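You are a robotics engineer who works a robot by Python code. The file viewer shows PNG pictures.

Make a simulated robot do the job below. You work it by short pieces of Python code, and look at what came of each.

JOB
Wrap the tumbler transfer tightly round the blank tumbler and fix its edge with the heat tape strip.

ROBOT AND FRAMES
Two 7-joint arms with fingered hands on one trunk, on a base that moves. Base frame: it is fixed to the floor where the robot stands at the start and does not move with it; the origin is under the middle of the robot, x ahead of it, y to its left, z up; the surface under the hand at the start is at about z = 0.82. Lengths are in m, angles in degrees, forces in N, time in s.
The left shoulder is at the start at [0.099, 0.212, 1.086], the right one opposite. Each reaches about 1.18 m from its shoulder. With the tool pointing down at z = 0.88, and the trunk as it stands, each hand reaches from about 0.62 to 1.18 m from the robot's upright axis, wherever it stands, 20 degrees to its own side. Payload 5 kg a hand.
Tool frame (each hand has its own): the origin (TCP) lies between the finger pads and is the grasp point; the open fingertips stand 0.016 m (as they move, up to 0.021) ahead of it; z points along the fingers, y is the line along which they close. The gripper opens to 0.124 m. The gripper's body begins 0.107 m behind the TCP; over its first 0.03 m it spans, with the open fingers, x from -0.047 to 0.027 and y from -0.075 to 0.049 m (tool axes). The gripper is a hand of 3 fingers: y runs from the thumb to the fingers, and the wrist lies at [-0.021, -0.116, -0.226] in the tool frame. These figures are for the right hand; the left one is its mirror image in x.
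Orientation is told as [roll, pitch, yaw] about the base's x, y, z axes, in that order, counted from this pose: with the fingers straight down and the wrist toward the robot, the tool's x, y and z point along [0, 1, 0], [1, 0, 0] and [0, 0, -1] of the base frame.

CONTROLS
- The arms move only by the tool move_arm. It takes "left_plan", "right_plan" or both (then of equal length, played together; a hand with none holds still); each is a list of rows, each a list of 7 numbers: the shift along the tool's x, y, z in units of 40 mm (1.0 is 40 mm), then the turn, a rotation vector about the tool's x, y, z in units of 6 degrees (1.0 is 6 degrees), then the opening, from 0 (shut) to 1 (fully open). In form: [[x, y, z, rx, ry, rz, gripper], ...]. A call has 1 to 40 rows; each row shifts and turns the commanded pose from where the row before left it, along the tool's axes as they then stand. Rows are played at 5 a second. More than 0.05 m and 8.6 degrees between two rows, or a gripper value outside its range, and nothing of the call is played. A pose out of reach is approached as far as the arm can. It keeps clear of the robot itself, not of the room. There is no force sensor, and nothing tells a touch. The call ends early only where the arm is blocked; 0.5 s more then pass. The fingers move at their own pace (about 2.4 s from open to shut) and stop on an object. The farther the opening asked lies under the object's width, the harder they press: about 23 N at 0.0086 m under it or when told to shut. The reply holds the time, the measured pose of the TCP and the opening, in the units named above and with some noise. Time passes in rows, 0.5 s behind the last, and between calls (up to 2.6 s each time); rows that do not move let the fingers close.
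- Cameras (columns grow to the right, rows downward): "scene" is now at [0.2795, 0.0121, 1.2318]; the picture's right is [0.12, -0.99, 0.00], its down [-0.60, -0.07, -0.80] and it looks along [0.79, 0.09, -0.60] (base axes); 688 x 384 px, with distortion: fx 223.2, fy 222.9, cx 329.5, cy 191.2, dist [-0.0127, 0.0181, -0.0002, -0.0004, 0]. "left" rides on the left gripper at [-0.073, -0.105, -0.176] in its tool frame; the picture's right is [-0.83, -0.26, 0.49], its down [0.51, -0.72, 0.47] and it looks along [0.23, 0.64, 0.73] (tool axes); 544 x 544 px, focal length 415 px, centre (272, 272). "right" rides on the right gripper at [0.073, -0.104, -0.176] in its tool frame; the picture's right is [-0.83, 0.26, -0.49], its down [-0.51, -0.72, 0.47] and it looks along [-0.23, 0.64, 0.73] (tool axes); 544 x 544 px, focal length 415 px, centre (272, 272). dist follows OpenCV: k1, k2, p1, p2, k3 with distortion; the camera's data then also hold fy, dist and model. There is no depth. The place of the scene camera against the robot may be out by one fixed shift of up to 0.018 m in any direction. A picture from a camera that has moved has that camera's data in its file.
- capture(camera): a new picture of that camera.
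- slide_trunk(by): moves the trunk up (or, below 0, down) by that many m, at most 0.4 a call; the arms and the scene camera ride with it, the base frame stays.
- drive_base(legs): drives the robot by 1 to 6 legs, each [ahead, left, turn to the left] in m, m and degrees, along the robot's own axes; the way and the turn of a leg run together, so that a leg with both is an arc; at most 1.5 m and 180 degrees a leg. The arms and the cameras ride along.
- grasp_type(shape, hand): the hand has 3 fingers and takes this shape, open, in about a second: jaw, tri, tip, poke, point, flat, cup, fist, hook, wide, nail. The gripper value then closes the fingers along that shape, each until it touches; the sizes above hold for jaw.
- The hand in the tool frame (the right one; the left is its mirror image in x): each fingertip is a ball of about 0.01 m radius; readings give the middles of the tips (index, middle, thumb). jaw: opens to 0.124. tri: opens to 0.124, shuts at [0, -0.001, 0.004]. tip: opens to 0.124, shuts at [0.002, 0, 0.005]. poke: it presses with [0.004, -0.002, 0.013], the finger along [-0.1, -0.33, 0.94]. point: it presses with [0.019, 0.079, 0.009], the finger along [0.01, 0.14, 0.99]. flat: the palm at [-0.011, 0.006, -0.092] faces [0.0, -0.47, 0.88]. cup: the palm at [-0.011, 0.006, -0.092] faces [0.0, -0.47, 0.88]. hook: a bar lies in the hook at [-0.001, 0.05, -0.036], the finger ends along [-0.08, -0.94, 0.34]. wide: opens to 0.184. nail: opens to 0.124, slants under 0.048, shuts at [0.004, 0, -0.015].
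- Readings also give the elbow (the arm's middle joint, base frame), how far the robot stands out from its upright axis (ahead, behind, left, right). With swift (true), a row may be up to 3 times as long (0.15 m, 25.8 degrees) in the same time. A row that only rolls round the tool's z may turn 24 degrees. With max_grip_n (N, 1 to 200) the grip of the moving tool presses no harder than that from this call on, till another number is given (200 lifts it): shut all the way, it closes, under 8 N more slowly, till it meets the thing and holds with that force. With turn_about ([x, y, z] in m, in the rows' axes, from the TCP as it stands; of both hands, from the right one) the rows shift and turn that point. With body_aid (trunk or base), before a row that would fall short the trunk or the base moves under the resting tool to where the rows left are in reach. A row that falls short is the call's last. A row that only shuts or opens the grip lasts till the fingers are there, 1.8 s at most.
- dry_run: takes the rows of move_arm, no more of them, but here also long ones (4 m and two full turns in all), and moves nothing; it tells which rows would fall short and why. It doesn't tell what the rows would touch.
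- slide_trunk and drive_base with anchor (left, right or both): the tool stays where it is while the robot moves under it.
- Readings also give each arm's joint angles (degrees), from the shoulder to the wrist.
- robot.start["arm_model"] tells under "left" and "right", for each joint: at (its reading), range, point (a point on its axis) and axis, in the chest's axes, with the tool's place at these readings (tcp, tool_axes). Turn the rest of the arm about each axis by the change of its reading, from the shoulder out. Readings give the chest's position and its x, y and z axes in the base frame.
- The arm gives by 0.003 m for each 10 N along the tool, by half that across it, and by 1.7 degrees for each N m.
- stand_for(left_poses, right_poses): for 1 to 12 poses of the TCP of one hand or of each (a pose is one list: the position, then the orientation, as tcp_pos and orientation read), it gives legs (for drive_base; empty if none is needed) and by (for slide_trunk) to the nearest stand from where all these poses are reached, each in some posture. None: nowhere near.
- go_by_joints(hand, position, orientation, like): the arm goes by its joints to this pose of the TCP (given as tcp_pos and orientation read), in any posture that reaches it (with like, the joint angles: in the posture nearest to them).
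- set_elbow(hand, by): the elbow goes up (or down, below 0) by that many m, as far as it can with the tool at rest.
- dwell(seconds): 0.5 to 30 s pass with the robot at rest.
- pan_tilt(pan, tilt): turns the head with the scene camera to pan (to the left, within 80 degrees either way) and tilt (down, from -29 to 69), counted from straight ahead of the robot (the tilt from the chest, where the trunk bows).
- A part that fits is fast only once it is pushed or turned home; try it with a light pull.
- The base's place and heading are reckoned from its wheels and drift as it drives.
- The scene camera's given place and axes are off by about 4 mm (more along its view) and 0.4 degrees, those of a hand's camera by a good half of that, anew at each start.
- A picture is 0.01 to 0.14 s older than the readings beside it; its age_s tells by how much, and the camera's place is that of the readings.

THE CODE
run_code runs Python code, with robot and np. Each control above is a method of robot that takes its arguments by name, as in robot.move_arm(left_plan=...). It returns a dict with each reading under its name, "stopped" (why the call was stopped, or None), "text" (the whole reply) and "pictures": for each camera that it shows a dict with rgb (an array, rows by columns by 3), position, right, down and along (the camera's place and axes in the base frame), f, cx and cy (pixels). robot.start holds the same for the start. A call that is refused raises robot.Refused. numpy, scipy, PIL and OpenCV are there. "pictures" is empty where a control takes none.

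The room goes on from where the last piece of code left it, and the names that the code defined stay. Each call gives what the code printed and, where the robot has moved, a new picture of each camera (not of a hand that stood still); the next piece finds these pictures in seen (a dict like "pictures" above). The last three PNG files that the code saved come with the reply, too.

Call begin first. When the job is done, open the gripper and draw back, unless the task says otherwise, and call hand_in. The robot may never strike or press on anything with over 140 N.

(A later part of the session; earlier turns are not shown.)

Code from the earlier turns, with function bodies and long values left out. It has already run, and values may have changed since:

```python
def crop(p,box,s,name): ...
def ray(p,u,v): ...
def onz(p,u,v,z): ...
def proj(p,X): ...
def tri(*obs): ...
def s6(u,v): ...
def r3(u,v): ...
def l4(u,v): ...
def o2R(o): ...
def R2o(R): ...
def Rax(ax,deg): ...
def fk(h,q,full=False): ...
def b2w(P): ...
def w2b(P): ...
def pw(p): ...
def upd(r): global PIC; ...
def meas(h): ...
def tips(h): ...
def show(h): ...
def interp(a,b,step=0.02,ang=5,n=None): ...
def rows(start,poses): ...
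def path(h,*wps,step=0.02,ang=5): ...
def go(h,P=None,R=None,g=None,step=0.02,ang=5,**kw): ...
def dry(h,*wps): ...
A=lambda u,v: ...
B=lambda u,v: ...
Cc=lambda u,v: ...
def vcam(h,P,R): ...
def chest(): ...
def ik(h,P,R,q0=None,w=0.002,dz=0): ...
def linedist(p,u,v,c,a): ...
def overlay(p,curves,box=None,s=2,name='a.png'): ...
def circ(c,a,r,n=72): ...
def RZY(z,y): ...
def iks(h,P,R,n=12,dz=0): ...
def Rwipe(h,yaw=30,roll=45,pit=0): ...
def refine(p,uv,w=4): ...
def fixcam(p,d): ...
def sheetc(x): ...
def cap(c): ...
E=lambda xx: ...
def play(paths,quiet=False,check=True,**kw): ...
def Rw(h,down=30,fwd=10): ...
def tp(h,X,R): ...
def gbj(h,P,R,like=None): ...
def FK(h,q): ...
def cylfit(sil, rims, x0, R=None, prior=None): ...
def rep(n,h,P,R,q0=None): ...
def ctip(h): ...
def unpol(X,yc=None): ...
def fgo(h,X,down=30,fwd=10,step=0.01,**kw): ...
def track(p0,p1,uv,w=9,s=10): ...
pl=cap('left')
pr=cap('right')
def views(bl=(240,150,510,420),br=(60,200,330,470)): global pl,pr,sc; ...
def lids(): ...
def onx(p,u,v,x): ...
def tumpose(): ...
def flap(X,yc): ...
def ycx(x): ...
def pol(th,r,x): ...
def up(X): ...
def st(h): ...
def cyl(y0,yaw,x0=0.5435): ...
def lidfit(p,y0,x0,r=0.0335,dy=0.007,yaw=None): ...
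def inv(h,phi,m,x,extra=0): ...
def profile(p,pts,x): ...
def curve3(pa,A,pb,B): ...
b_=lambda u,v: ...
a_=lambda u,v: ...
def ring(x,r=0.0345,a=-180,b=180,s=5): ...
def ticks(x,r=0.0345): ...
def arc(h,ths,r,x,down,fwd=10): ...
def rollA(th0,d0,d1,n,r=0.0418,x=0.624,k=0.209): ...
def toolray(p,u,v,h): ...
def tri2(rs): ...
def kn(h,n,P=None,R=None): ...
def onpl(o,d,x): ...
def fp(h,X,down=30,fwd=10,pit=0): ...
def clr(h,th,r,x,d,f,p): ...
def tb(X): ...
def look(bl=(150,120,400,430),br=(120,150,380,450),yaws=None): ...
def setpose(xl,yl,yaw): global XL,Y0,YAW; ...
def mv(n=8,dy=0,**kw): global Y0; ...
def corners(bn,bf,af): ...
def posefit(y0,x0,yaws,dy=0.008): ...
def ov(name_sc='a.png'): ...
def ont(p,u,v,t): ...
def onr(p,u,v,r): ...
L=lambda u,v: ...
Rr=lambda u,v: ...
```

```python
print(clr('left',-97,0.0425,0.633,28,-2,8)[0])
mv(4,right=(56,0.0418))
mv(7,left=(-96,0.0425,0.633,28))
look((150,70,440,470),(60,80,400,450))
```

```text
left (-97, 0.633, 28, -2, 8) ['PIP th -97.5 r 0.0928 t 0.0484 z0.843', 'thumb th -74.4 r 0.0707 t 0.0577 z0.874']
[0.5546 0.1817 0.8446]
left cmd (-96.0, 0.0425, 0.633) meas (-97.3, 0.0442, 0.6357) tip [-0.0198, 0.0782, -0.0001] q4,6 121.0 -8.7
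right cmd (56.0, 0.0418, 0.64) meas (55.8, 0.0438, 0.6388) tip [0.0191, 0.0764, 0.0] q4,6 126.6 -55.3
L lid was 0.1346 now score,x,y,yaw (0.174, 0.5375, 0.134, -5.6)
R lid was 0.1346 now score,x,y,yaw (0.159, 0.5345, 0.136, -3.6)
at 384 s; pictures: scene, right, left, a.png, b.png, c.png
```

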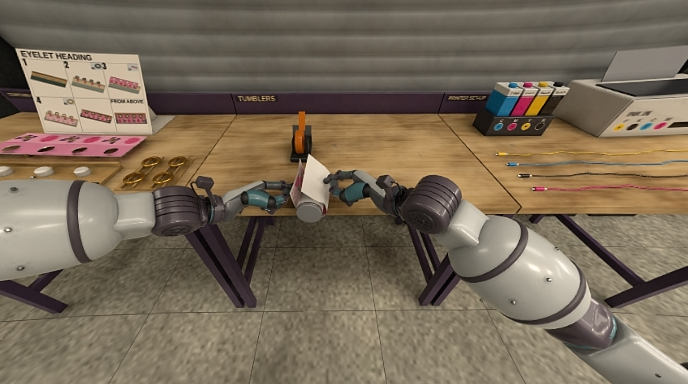

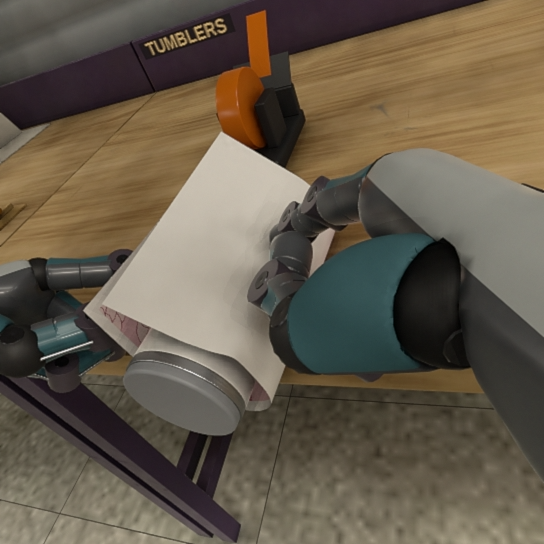

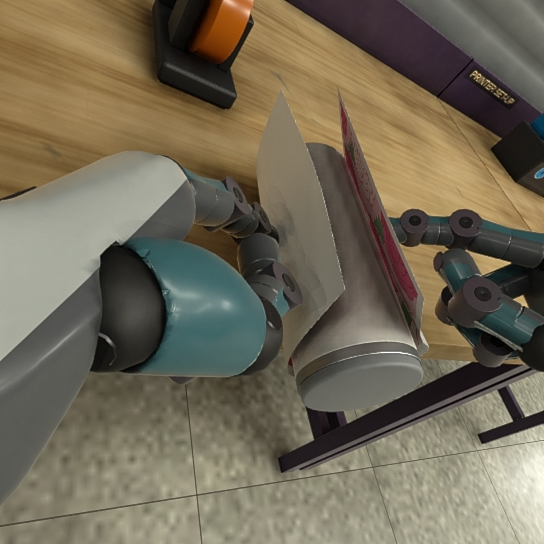

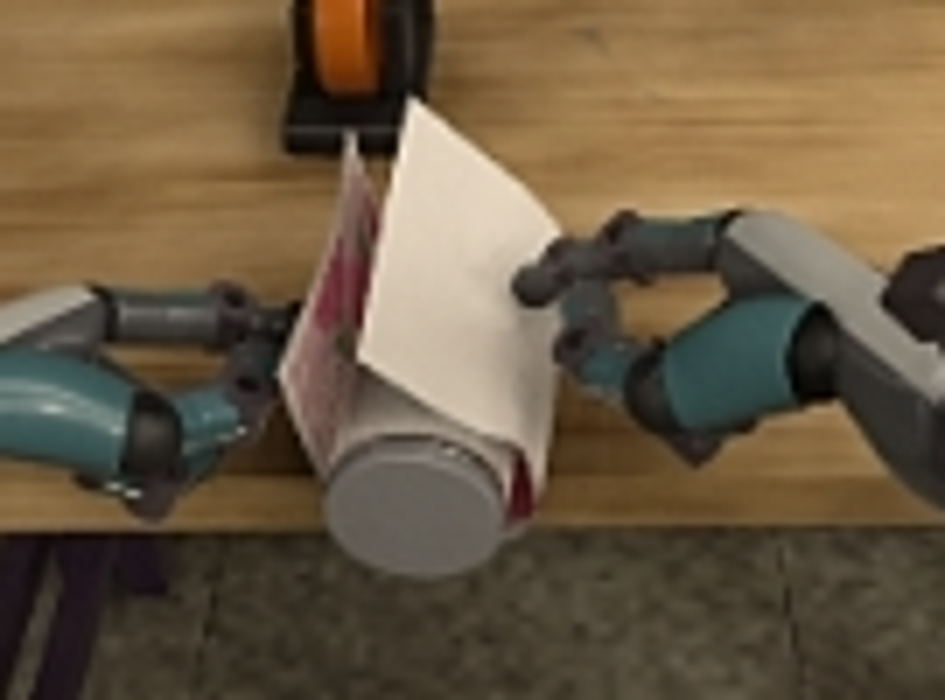

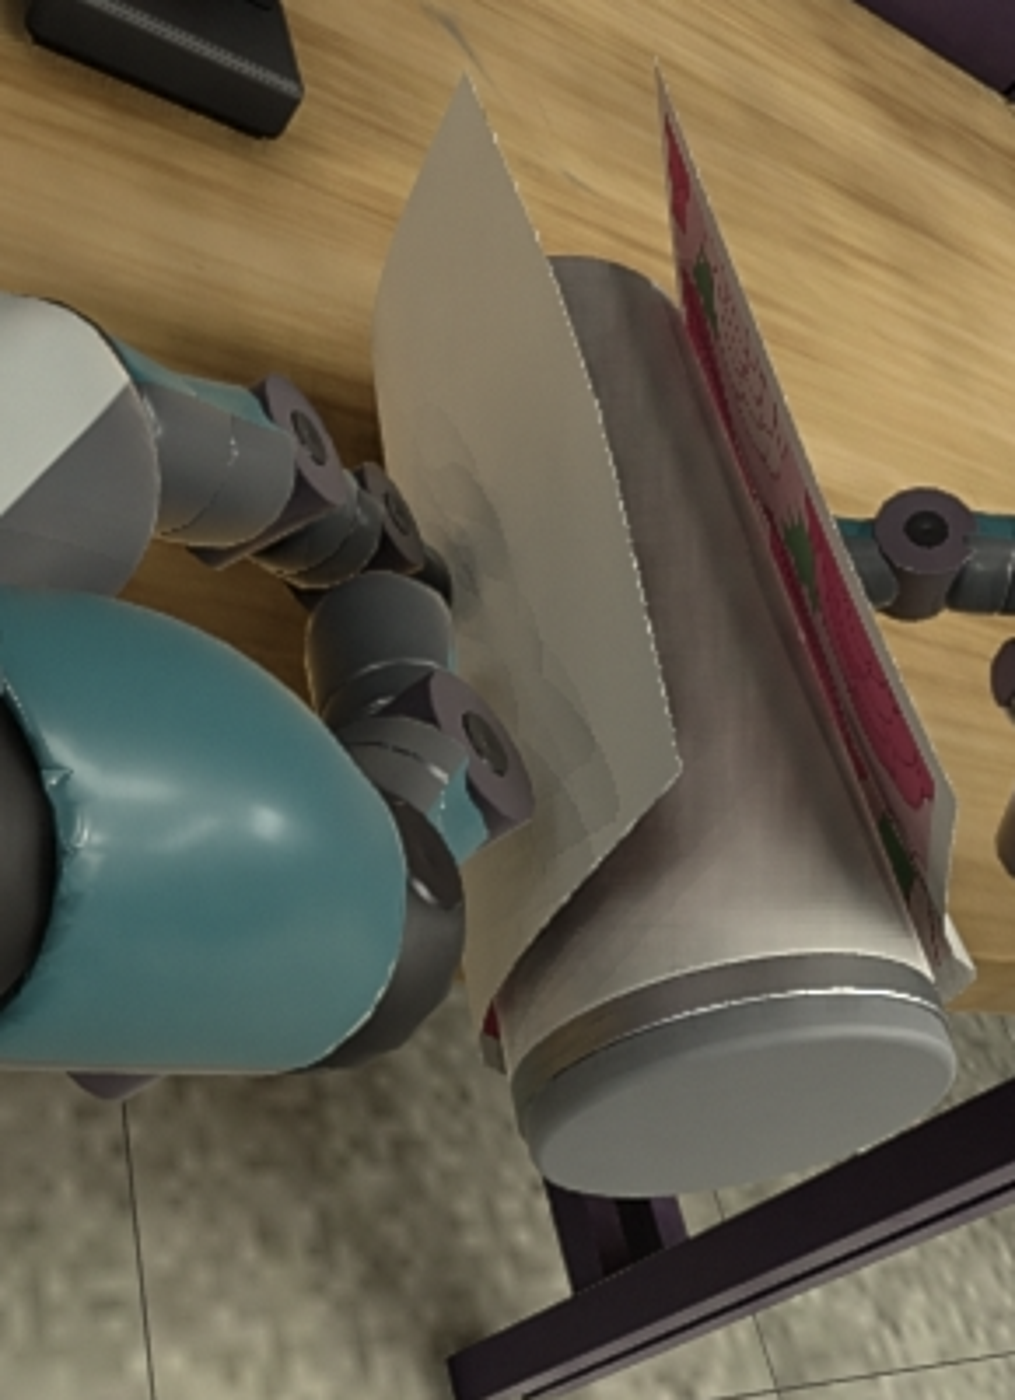

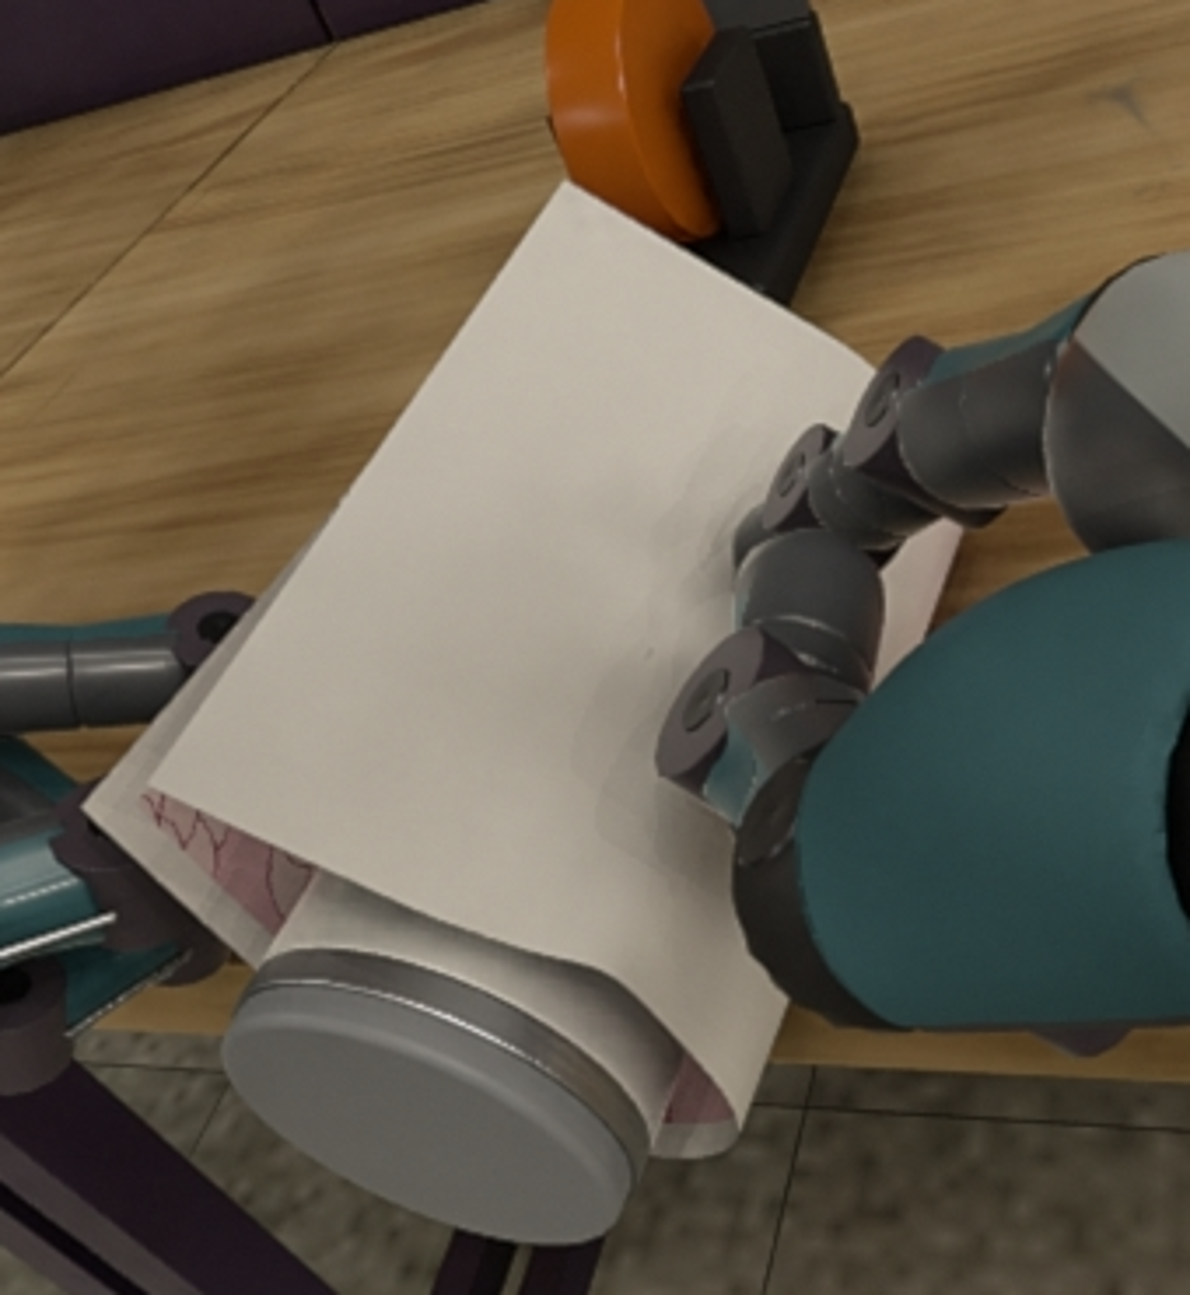

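```python
setpose(0.536,0.135,-4)
mv(14,left=(-55,0.0428,0.633,22))
look((150,70,440,470),(60,80,400,450))
```

```text
left cmd (-55.0, 0.0428, 0.633) meas (-56.7, 0.0428, 0.6357) tip [-0.0191, 0.0782, 0.0006] q4,6 121.8 -6.4
right cmd (55.8, 0.0416, 0.64) meas (55.8, 0.0441, 0.6389) tip [0.0191, 0.0764, 0.0] q4,6 126.6 -55.3
L lid was 0.135 now score,x,y,yaw (0.169, 0.536, 0.1292, -2)
R lid was 0.135 now score,x,y,yaw (0.174, 0.534, 0.1308, -2)
at 388 s; pictures: scene, right, left, a.png, b.png, c.png
```

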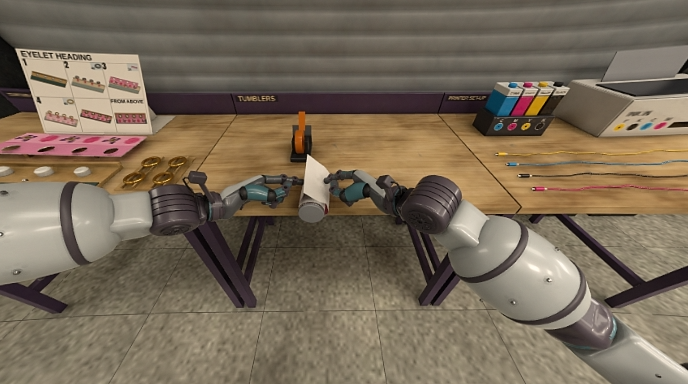

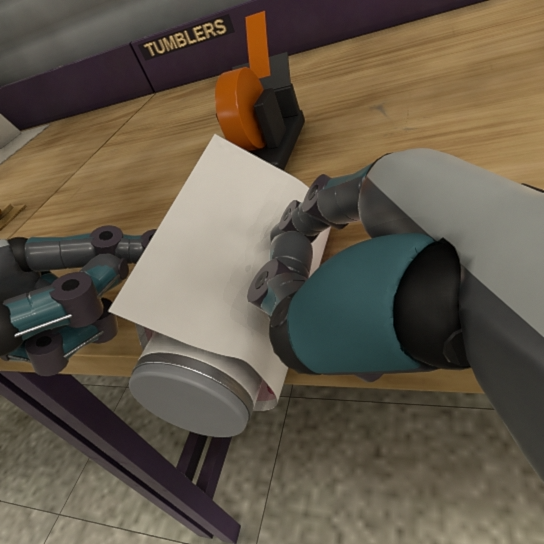

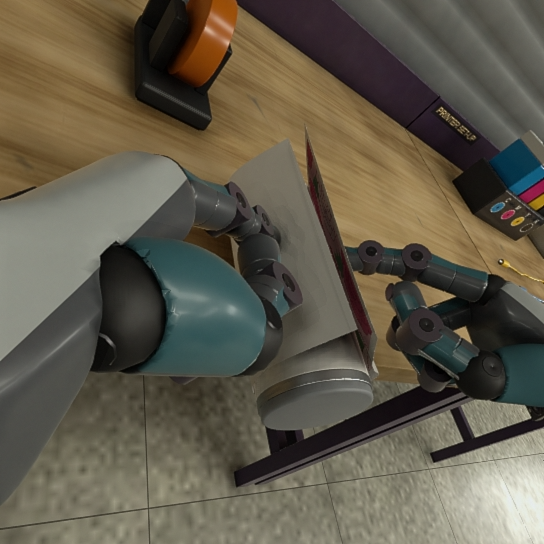

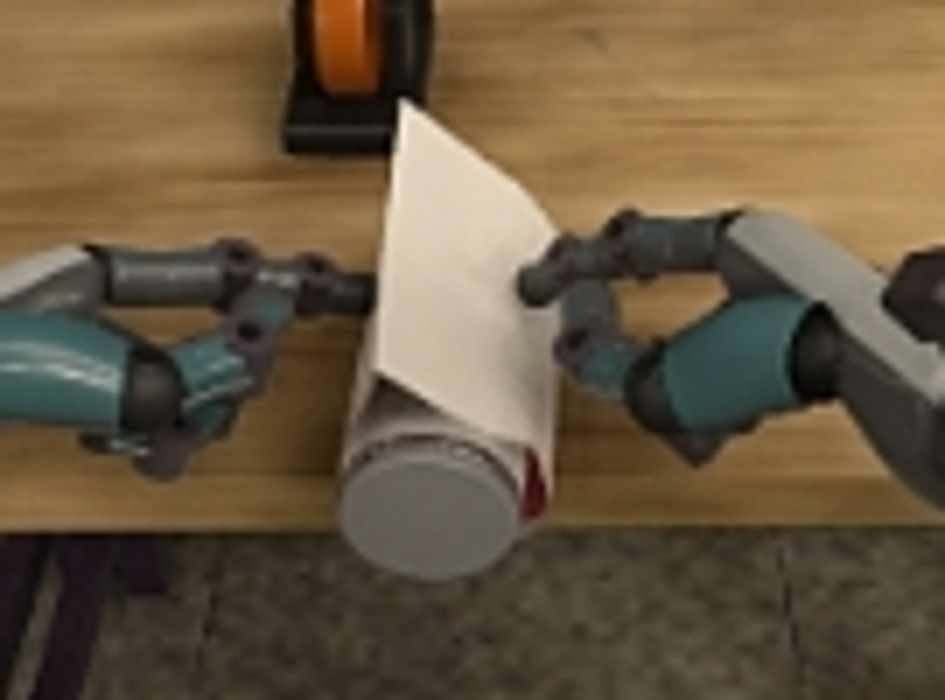

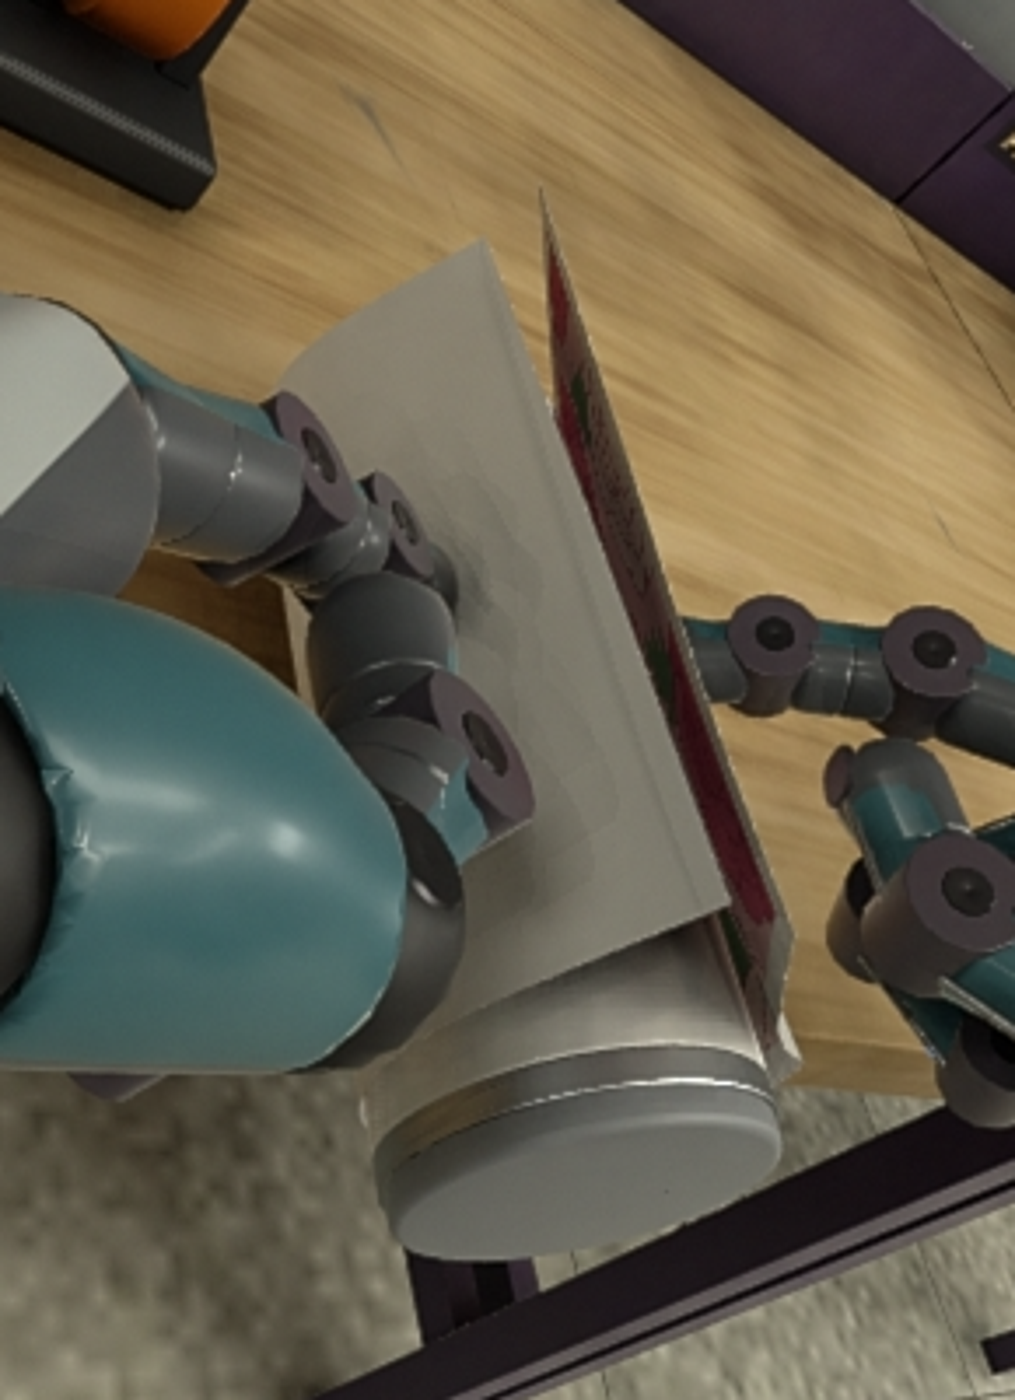

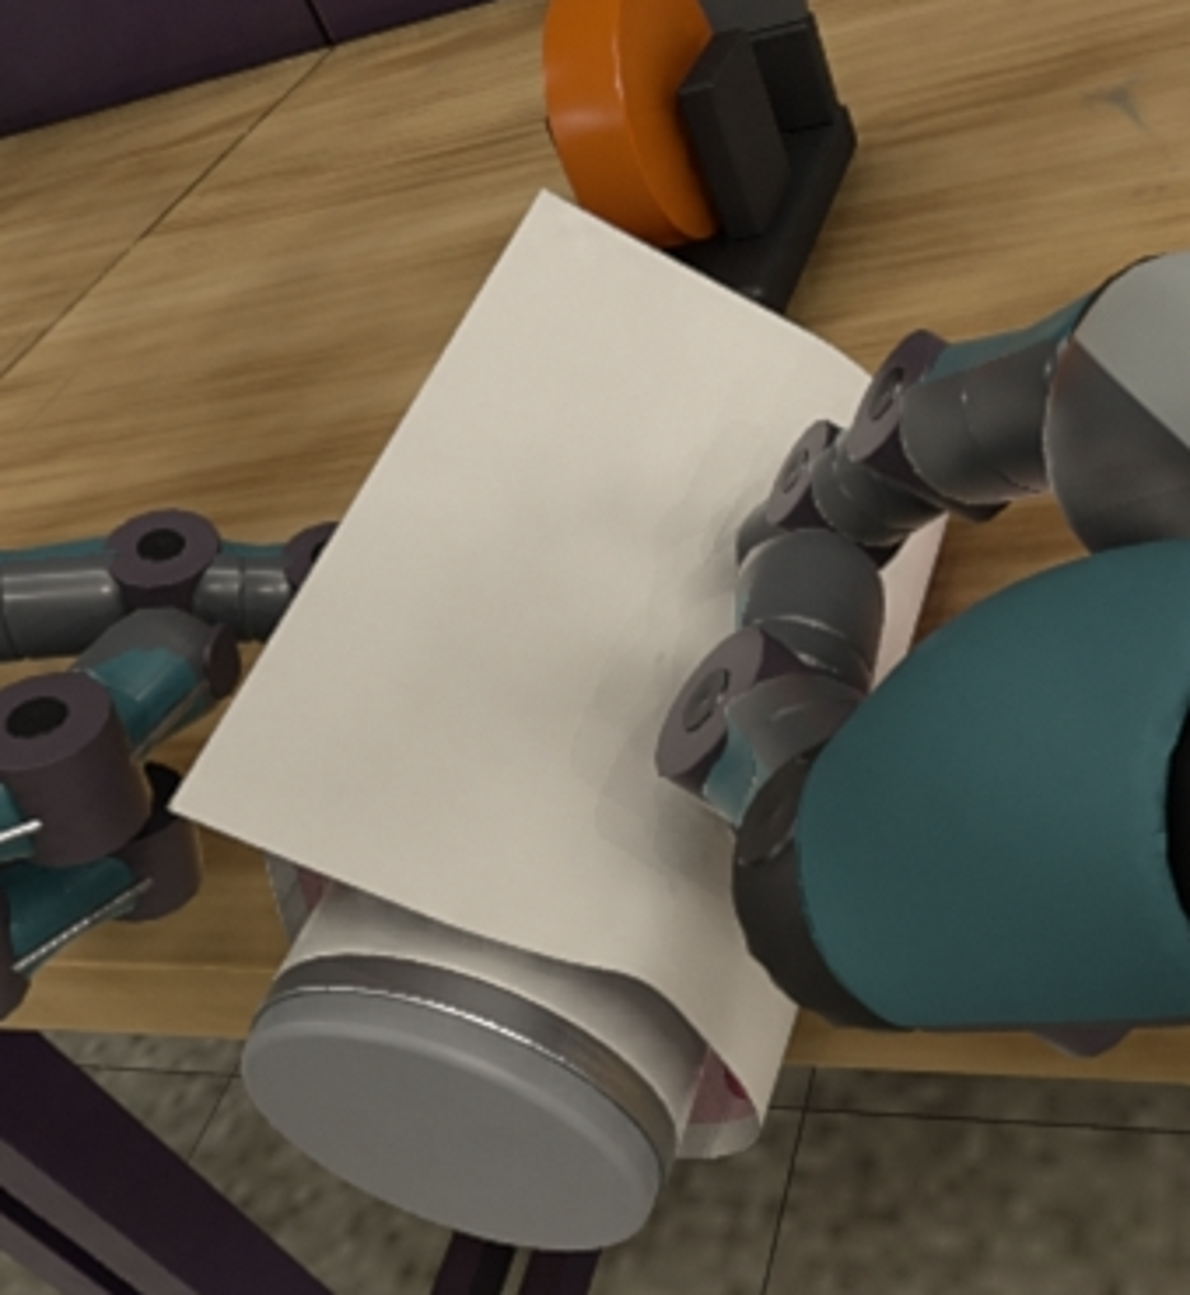

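```python
setpose(0.535,0.130,-1.6);st('left');st('right')
for t in [0.022,0.025]: print('Anear',tb(ont(*L(730,905),t)),' Afar',tb(ont(*L(483,238),t+0.16)))
for n,o in [('Bnear',(L(793,935),Rr(168,807))),('Bfar',(L(541,187),Rr(543,189)))]:
    X,e=tri(*o);print(n,X,e,tb(X))
mv(10,left=(-27,0.0428,0.633,22),right=(None,0.0412))
look((150,70,440,470),(60,80,400,450))
```

```text
left cmd (-55.7, 0.0436, 0.633) meas (-57.3, 0.0435, 0.6357) tip [-0.0191, 0.0782, 0.0006] q4,6 121.8 -6.4
right cmd (55.3, 0.041, 0.64) meas (55.3, 0.0435, 0.6389) tip [0.0191, 0.0764, 0.0] q4,6 126.6 -55.3
Anear th -19.5 r 0.0624 t 0.0220 | flat(B) -49.4 flat(A) 10.4  Afar th -20.5 r 0.0561 t 0.1820 | flat(B) -41.9 flat(A) 0.9
Anear th -15.4 r 0.0570 t 0.0250 | flat(B) -38.1 flat(A) 7.2  Afar th -19.0 r 0.0541 t 0.1850 | flat(B) -37.8 flat(A) -0.2
Bnear [0.5492 0.1473 0.919 ] [0.0012, 0.0012] th -15.4 r 0.0666 t 0.0137 | flat(B) -51.3 flat(A) 20.4
Bfar [0.7096 0.1473 0.9246] [0.0015, 0.0015] th -17.6 r 0.0733 t 0.1740 | flat(B) -63.0 flat(A) 27.8
left cmd (-27.0, 0.0428, 0.633) meas (-30.1, 0.0439, 0.6361) tip [-0.0191, 0.0783, -0.0009] q4,6 122.9 -9.2
right cmd (55.3, 0.0412, 0.64) meas (53.6, 0.0434, 0.6379) tip [0.0191, 0.0764, 0.0] q4,6 126.7 -55.3
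L lid was 0.13 now score,x,y,yaw (0.141, 0.5335, 0.1258, -3.6)
R lid was 0.13 now score,x,y,yaw (0.171, 0.534, 0.1278, 0.3999999999999999)
at 391 s; pictures: scene, left, a.png, b.png, c.png
```

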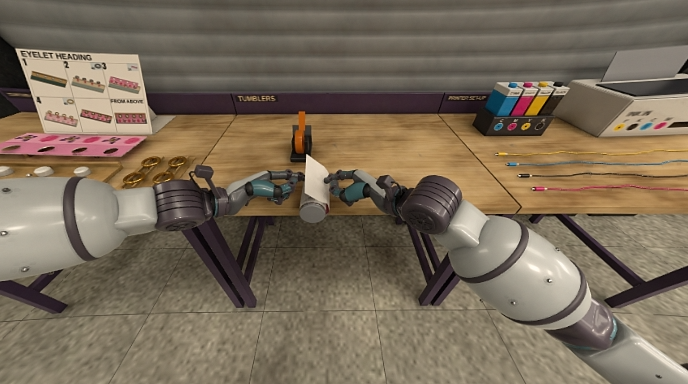

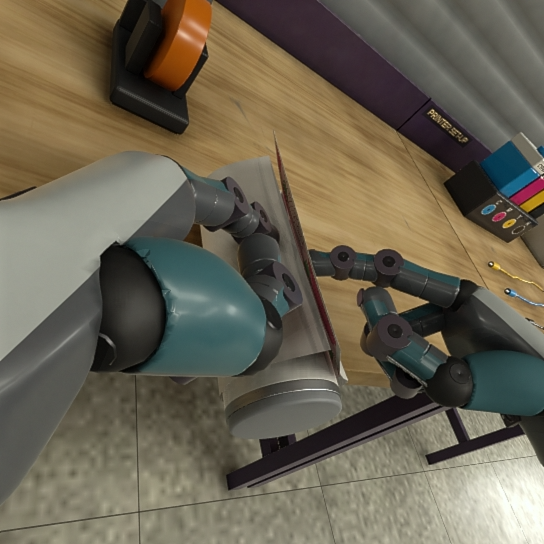

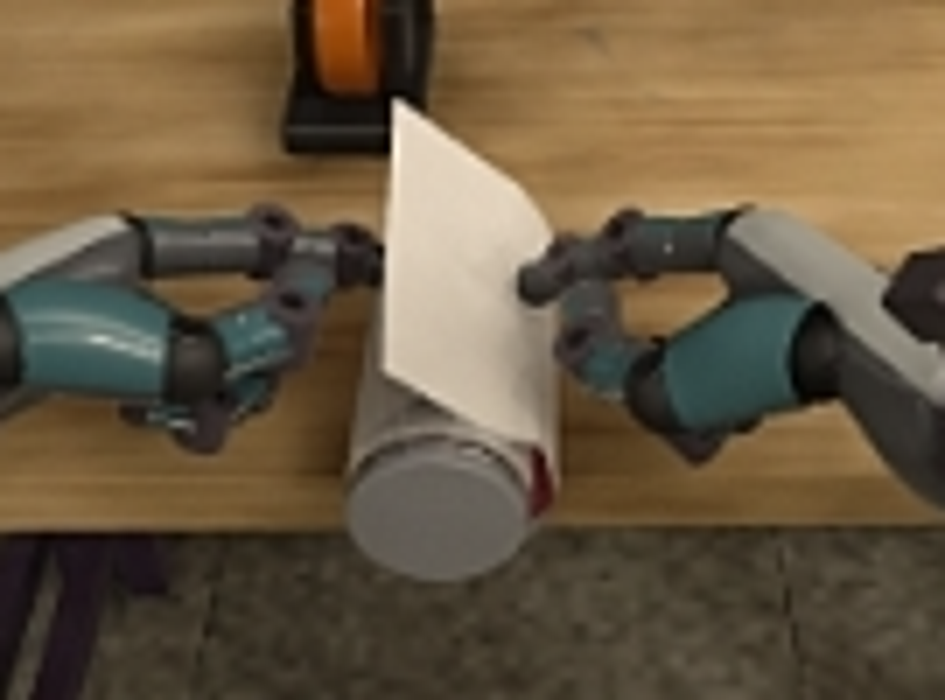

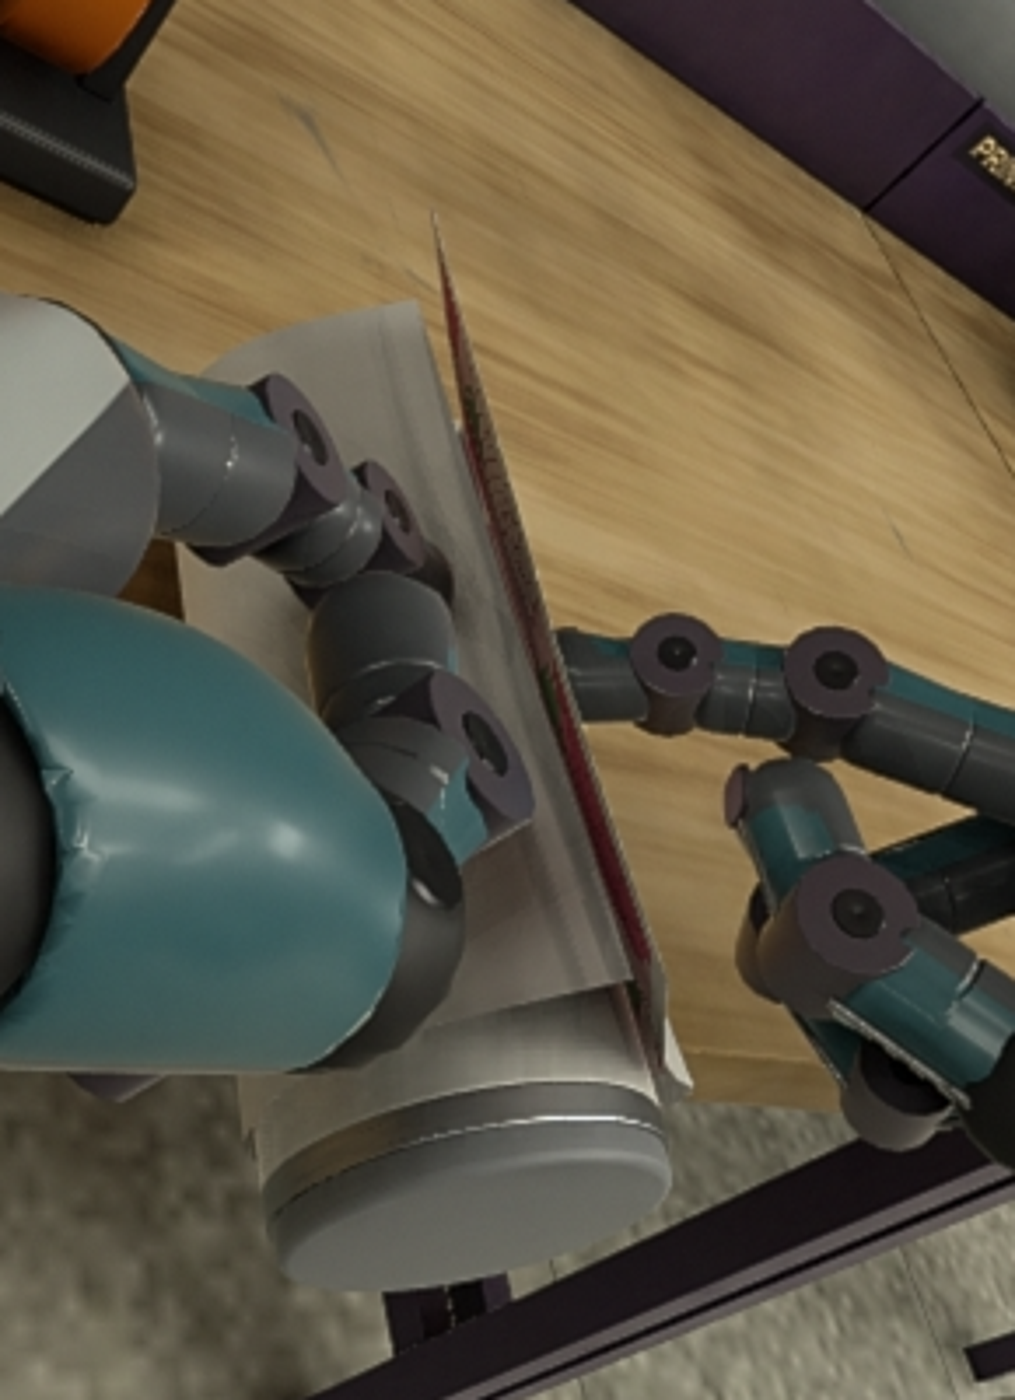

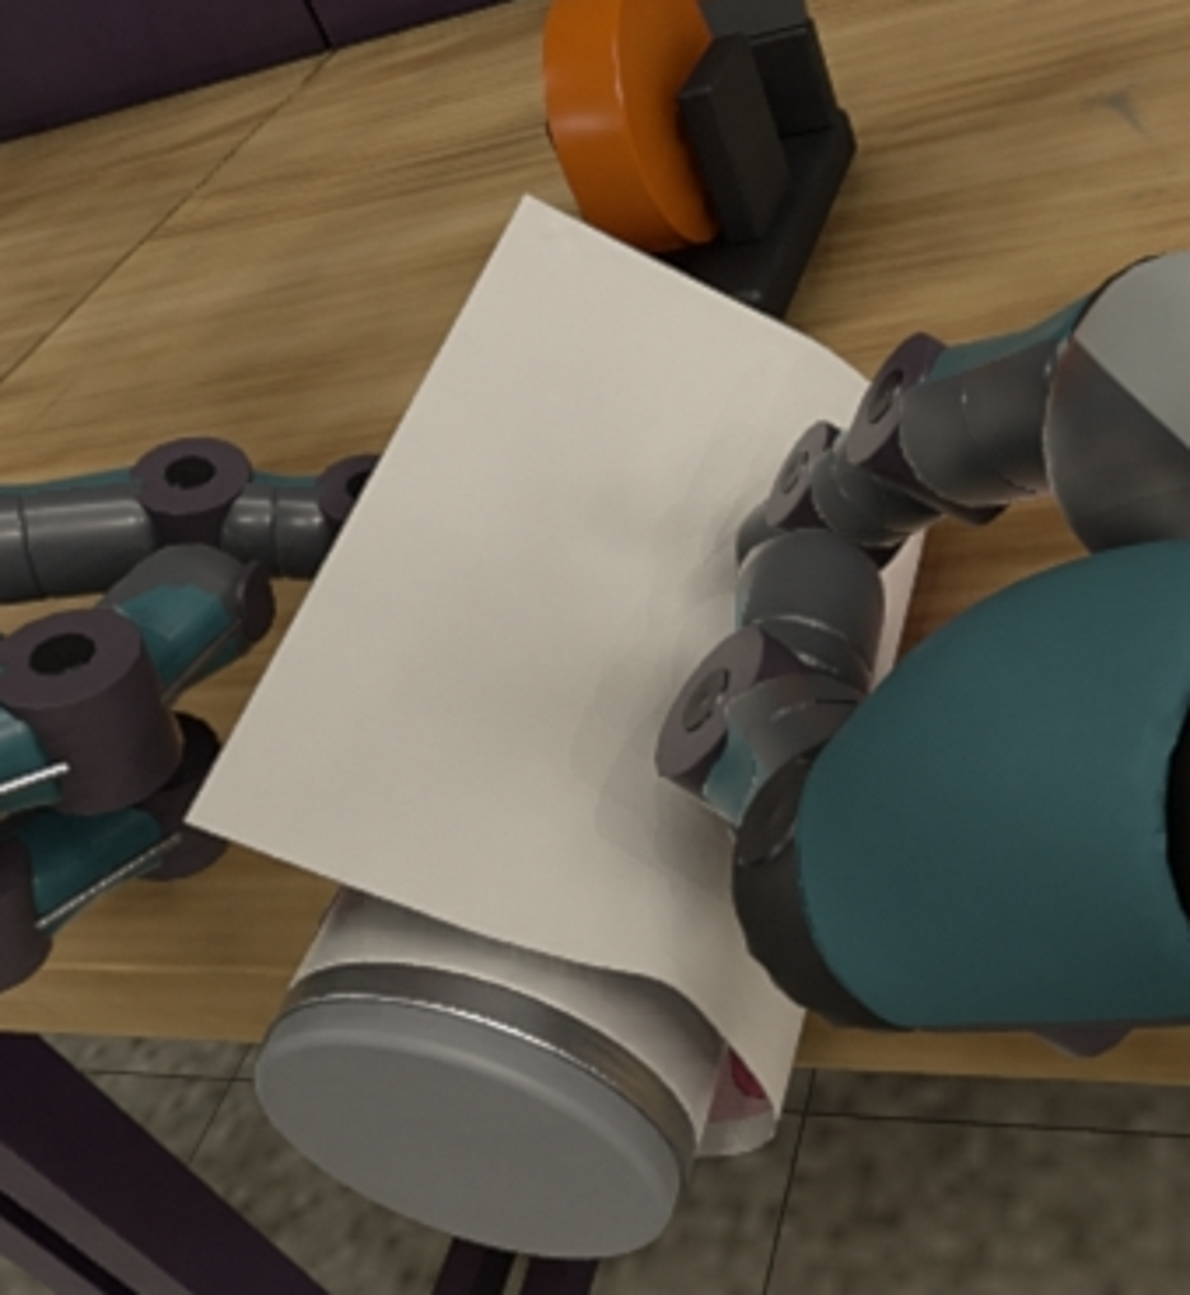

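```python
setpose(0.5345,0.127,0);st('left');st('right')
for t in [0.022,0.025,0.028]: print('Anear',tb(ont(*L(634,980),t)),' Afar',tb(ont(*L(415,300),t+0.16)))
print('A near edge on the body',tb(onr(*L(440,1025),0.0348)),tb(onr(*L(260,1130),0.0348)),' rim end',tb(onr(*L(500,1087),0.034)))
ov()
```

```text
left cmd (-27.3, 0.0429, 0.633) meas (-30.3, 0.044, 0.6361) tip [-0.0191, 0.0783, -0.0009] q4,6 122.9 -9.2
right cmd (55.2, 0.0411, 0.64) meas (53.5, 0.0433, 0.6379) tip [0.0191, 0.0764, 0.0] q4,6 126.7 -55.3
Anear th -4.4 r 0.0494 t 0.0220 | flat(B) -17.4 flat(A) 8.7  Afar th -5.0 r 0.0471 t 0.1820 | flat(B) -15.3 flat(A) 5.4
Anear th 3.1 r 0.0445 t 0.0250 | flat(B) -4.4 flat(A) 10.6  Afar th -2.6 r 0.0453 t 0.1850 | flat(B) -10.9 flat(A) 5.8
Anear th 12.2 r 0.0405 t 0.0280 | flat(B) 8.6 flat(A) 15.8  Afar th 0.1 r 0.0436 t 0.1880 | flat(B) -6.5 flat(A) 6.6
A near edge on the body th -42.1 r 0.0348 t 0.0234 | flat(B) -42.2 flat(A) -42.1 th -109.4 r 0.0348 t 0.0207 | flat(B) -109.4 flat(A) -109.3  rim end th -30.5 r 0.0340 t 0.0123 | flat(B) -30.5 flat(A) -30.5
at 391 s; pictures: a.png, b.png, c.png
```

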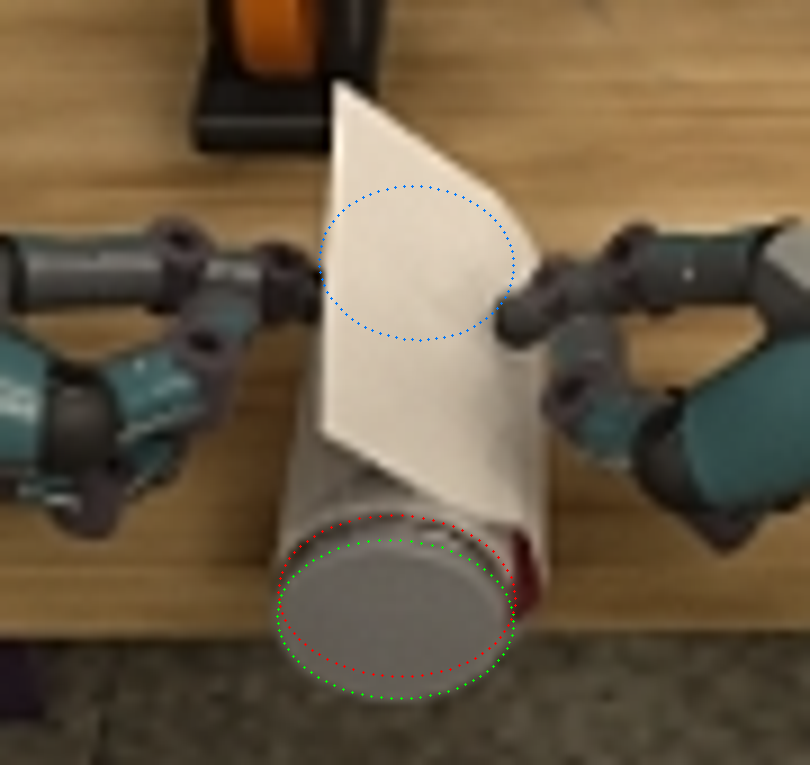

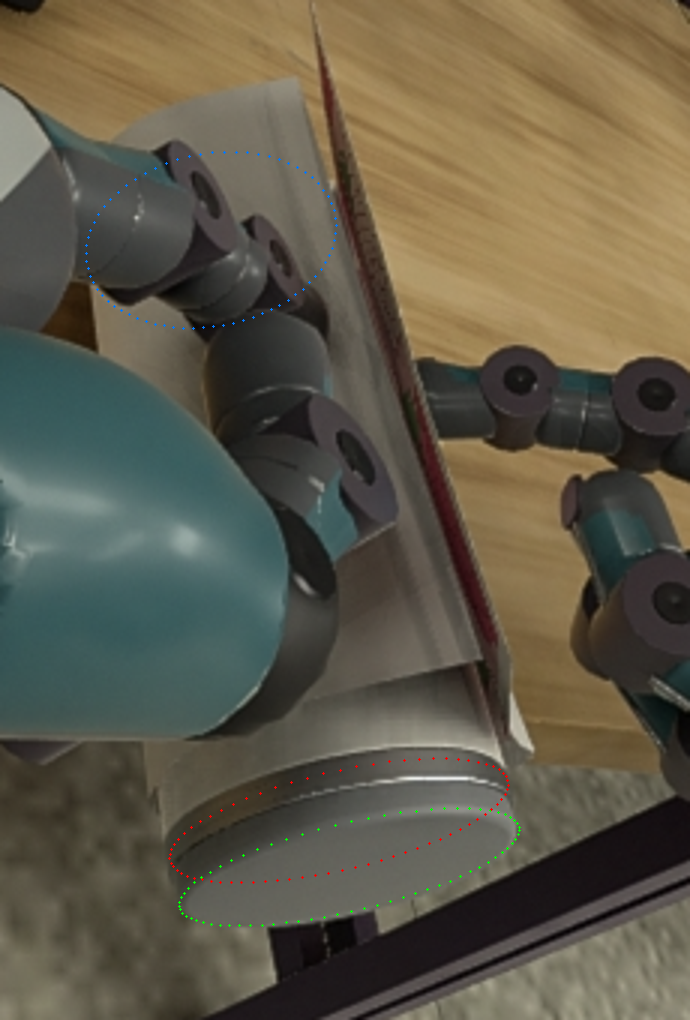

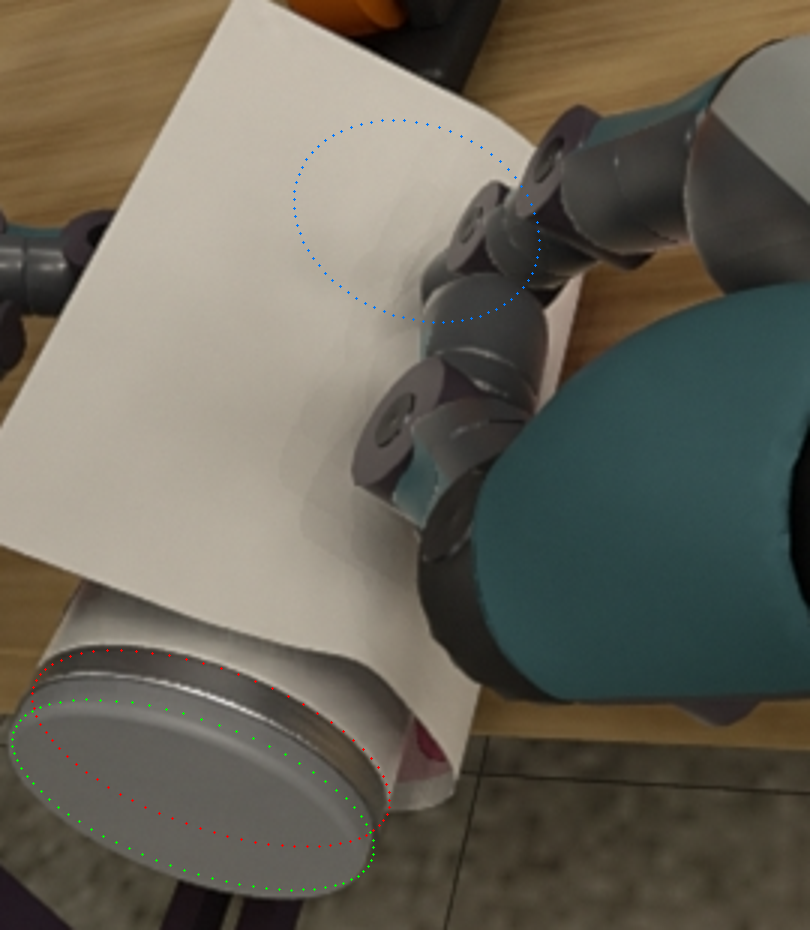

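```python
mv(8,left=(-9,0.0425,0.632,33))
look((150,70,440,470),(60,80,400,450))
```

```text
left cmd (-9.0, 0.0425, 0.632) meas (-10.9, 0.0433, 0.6346) tip [-0.0192, 0.0787, -0.0002] q4,6 124.7 -18.4
right cmd (55.2, 0.0411, 0.64) meas (53.8, 0.0429, 0.6378) tip [0.0191, 0.0764, 0.0] q4,6 126.5 -55.0
L lid was 0.127 now score,x,y,yaw (0.11, 0.5325, 0.1252, 0)
R lid was 0.127 now score,x,y,yaw (0.178, 0.532, 0.1264, 0)
at 393 s; pictures: scene, right, left, a.png, b.png, c.png
```

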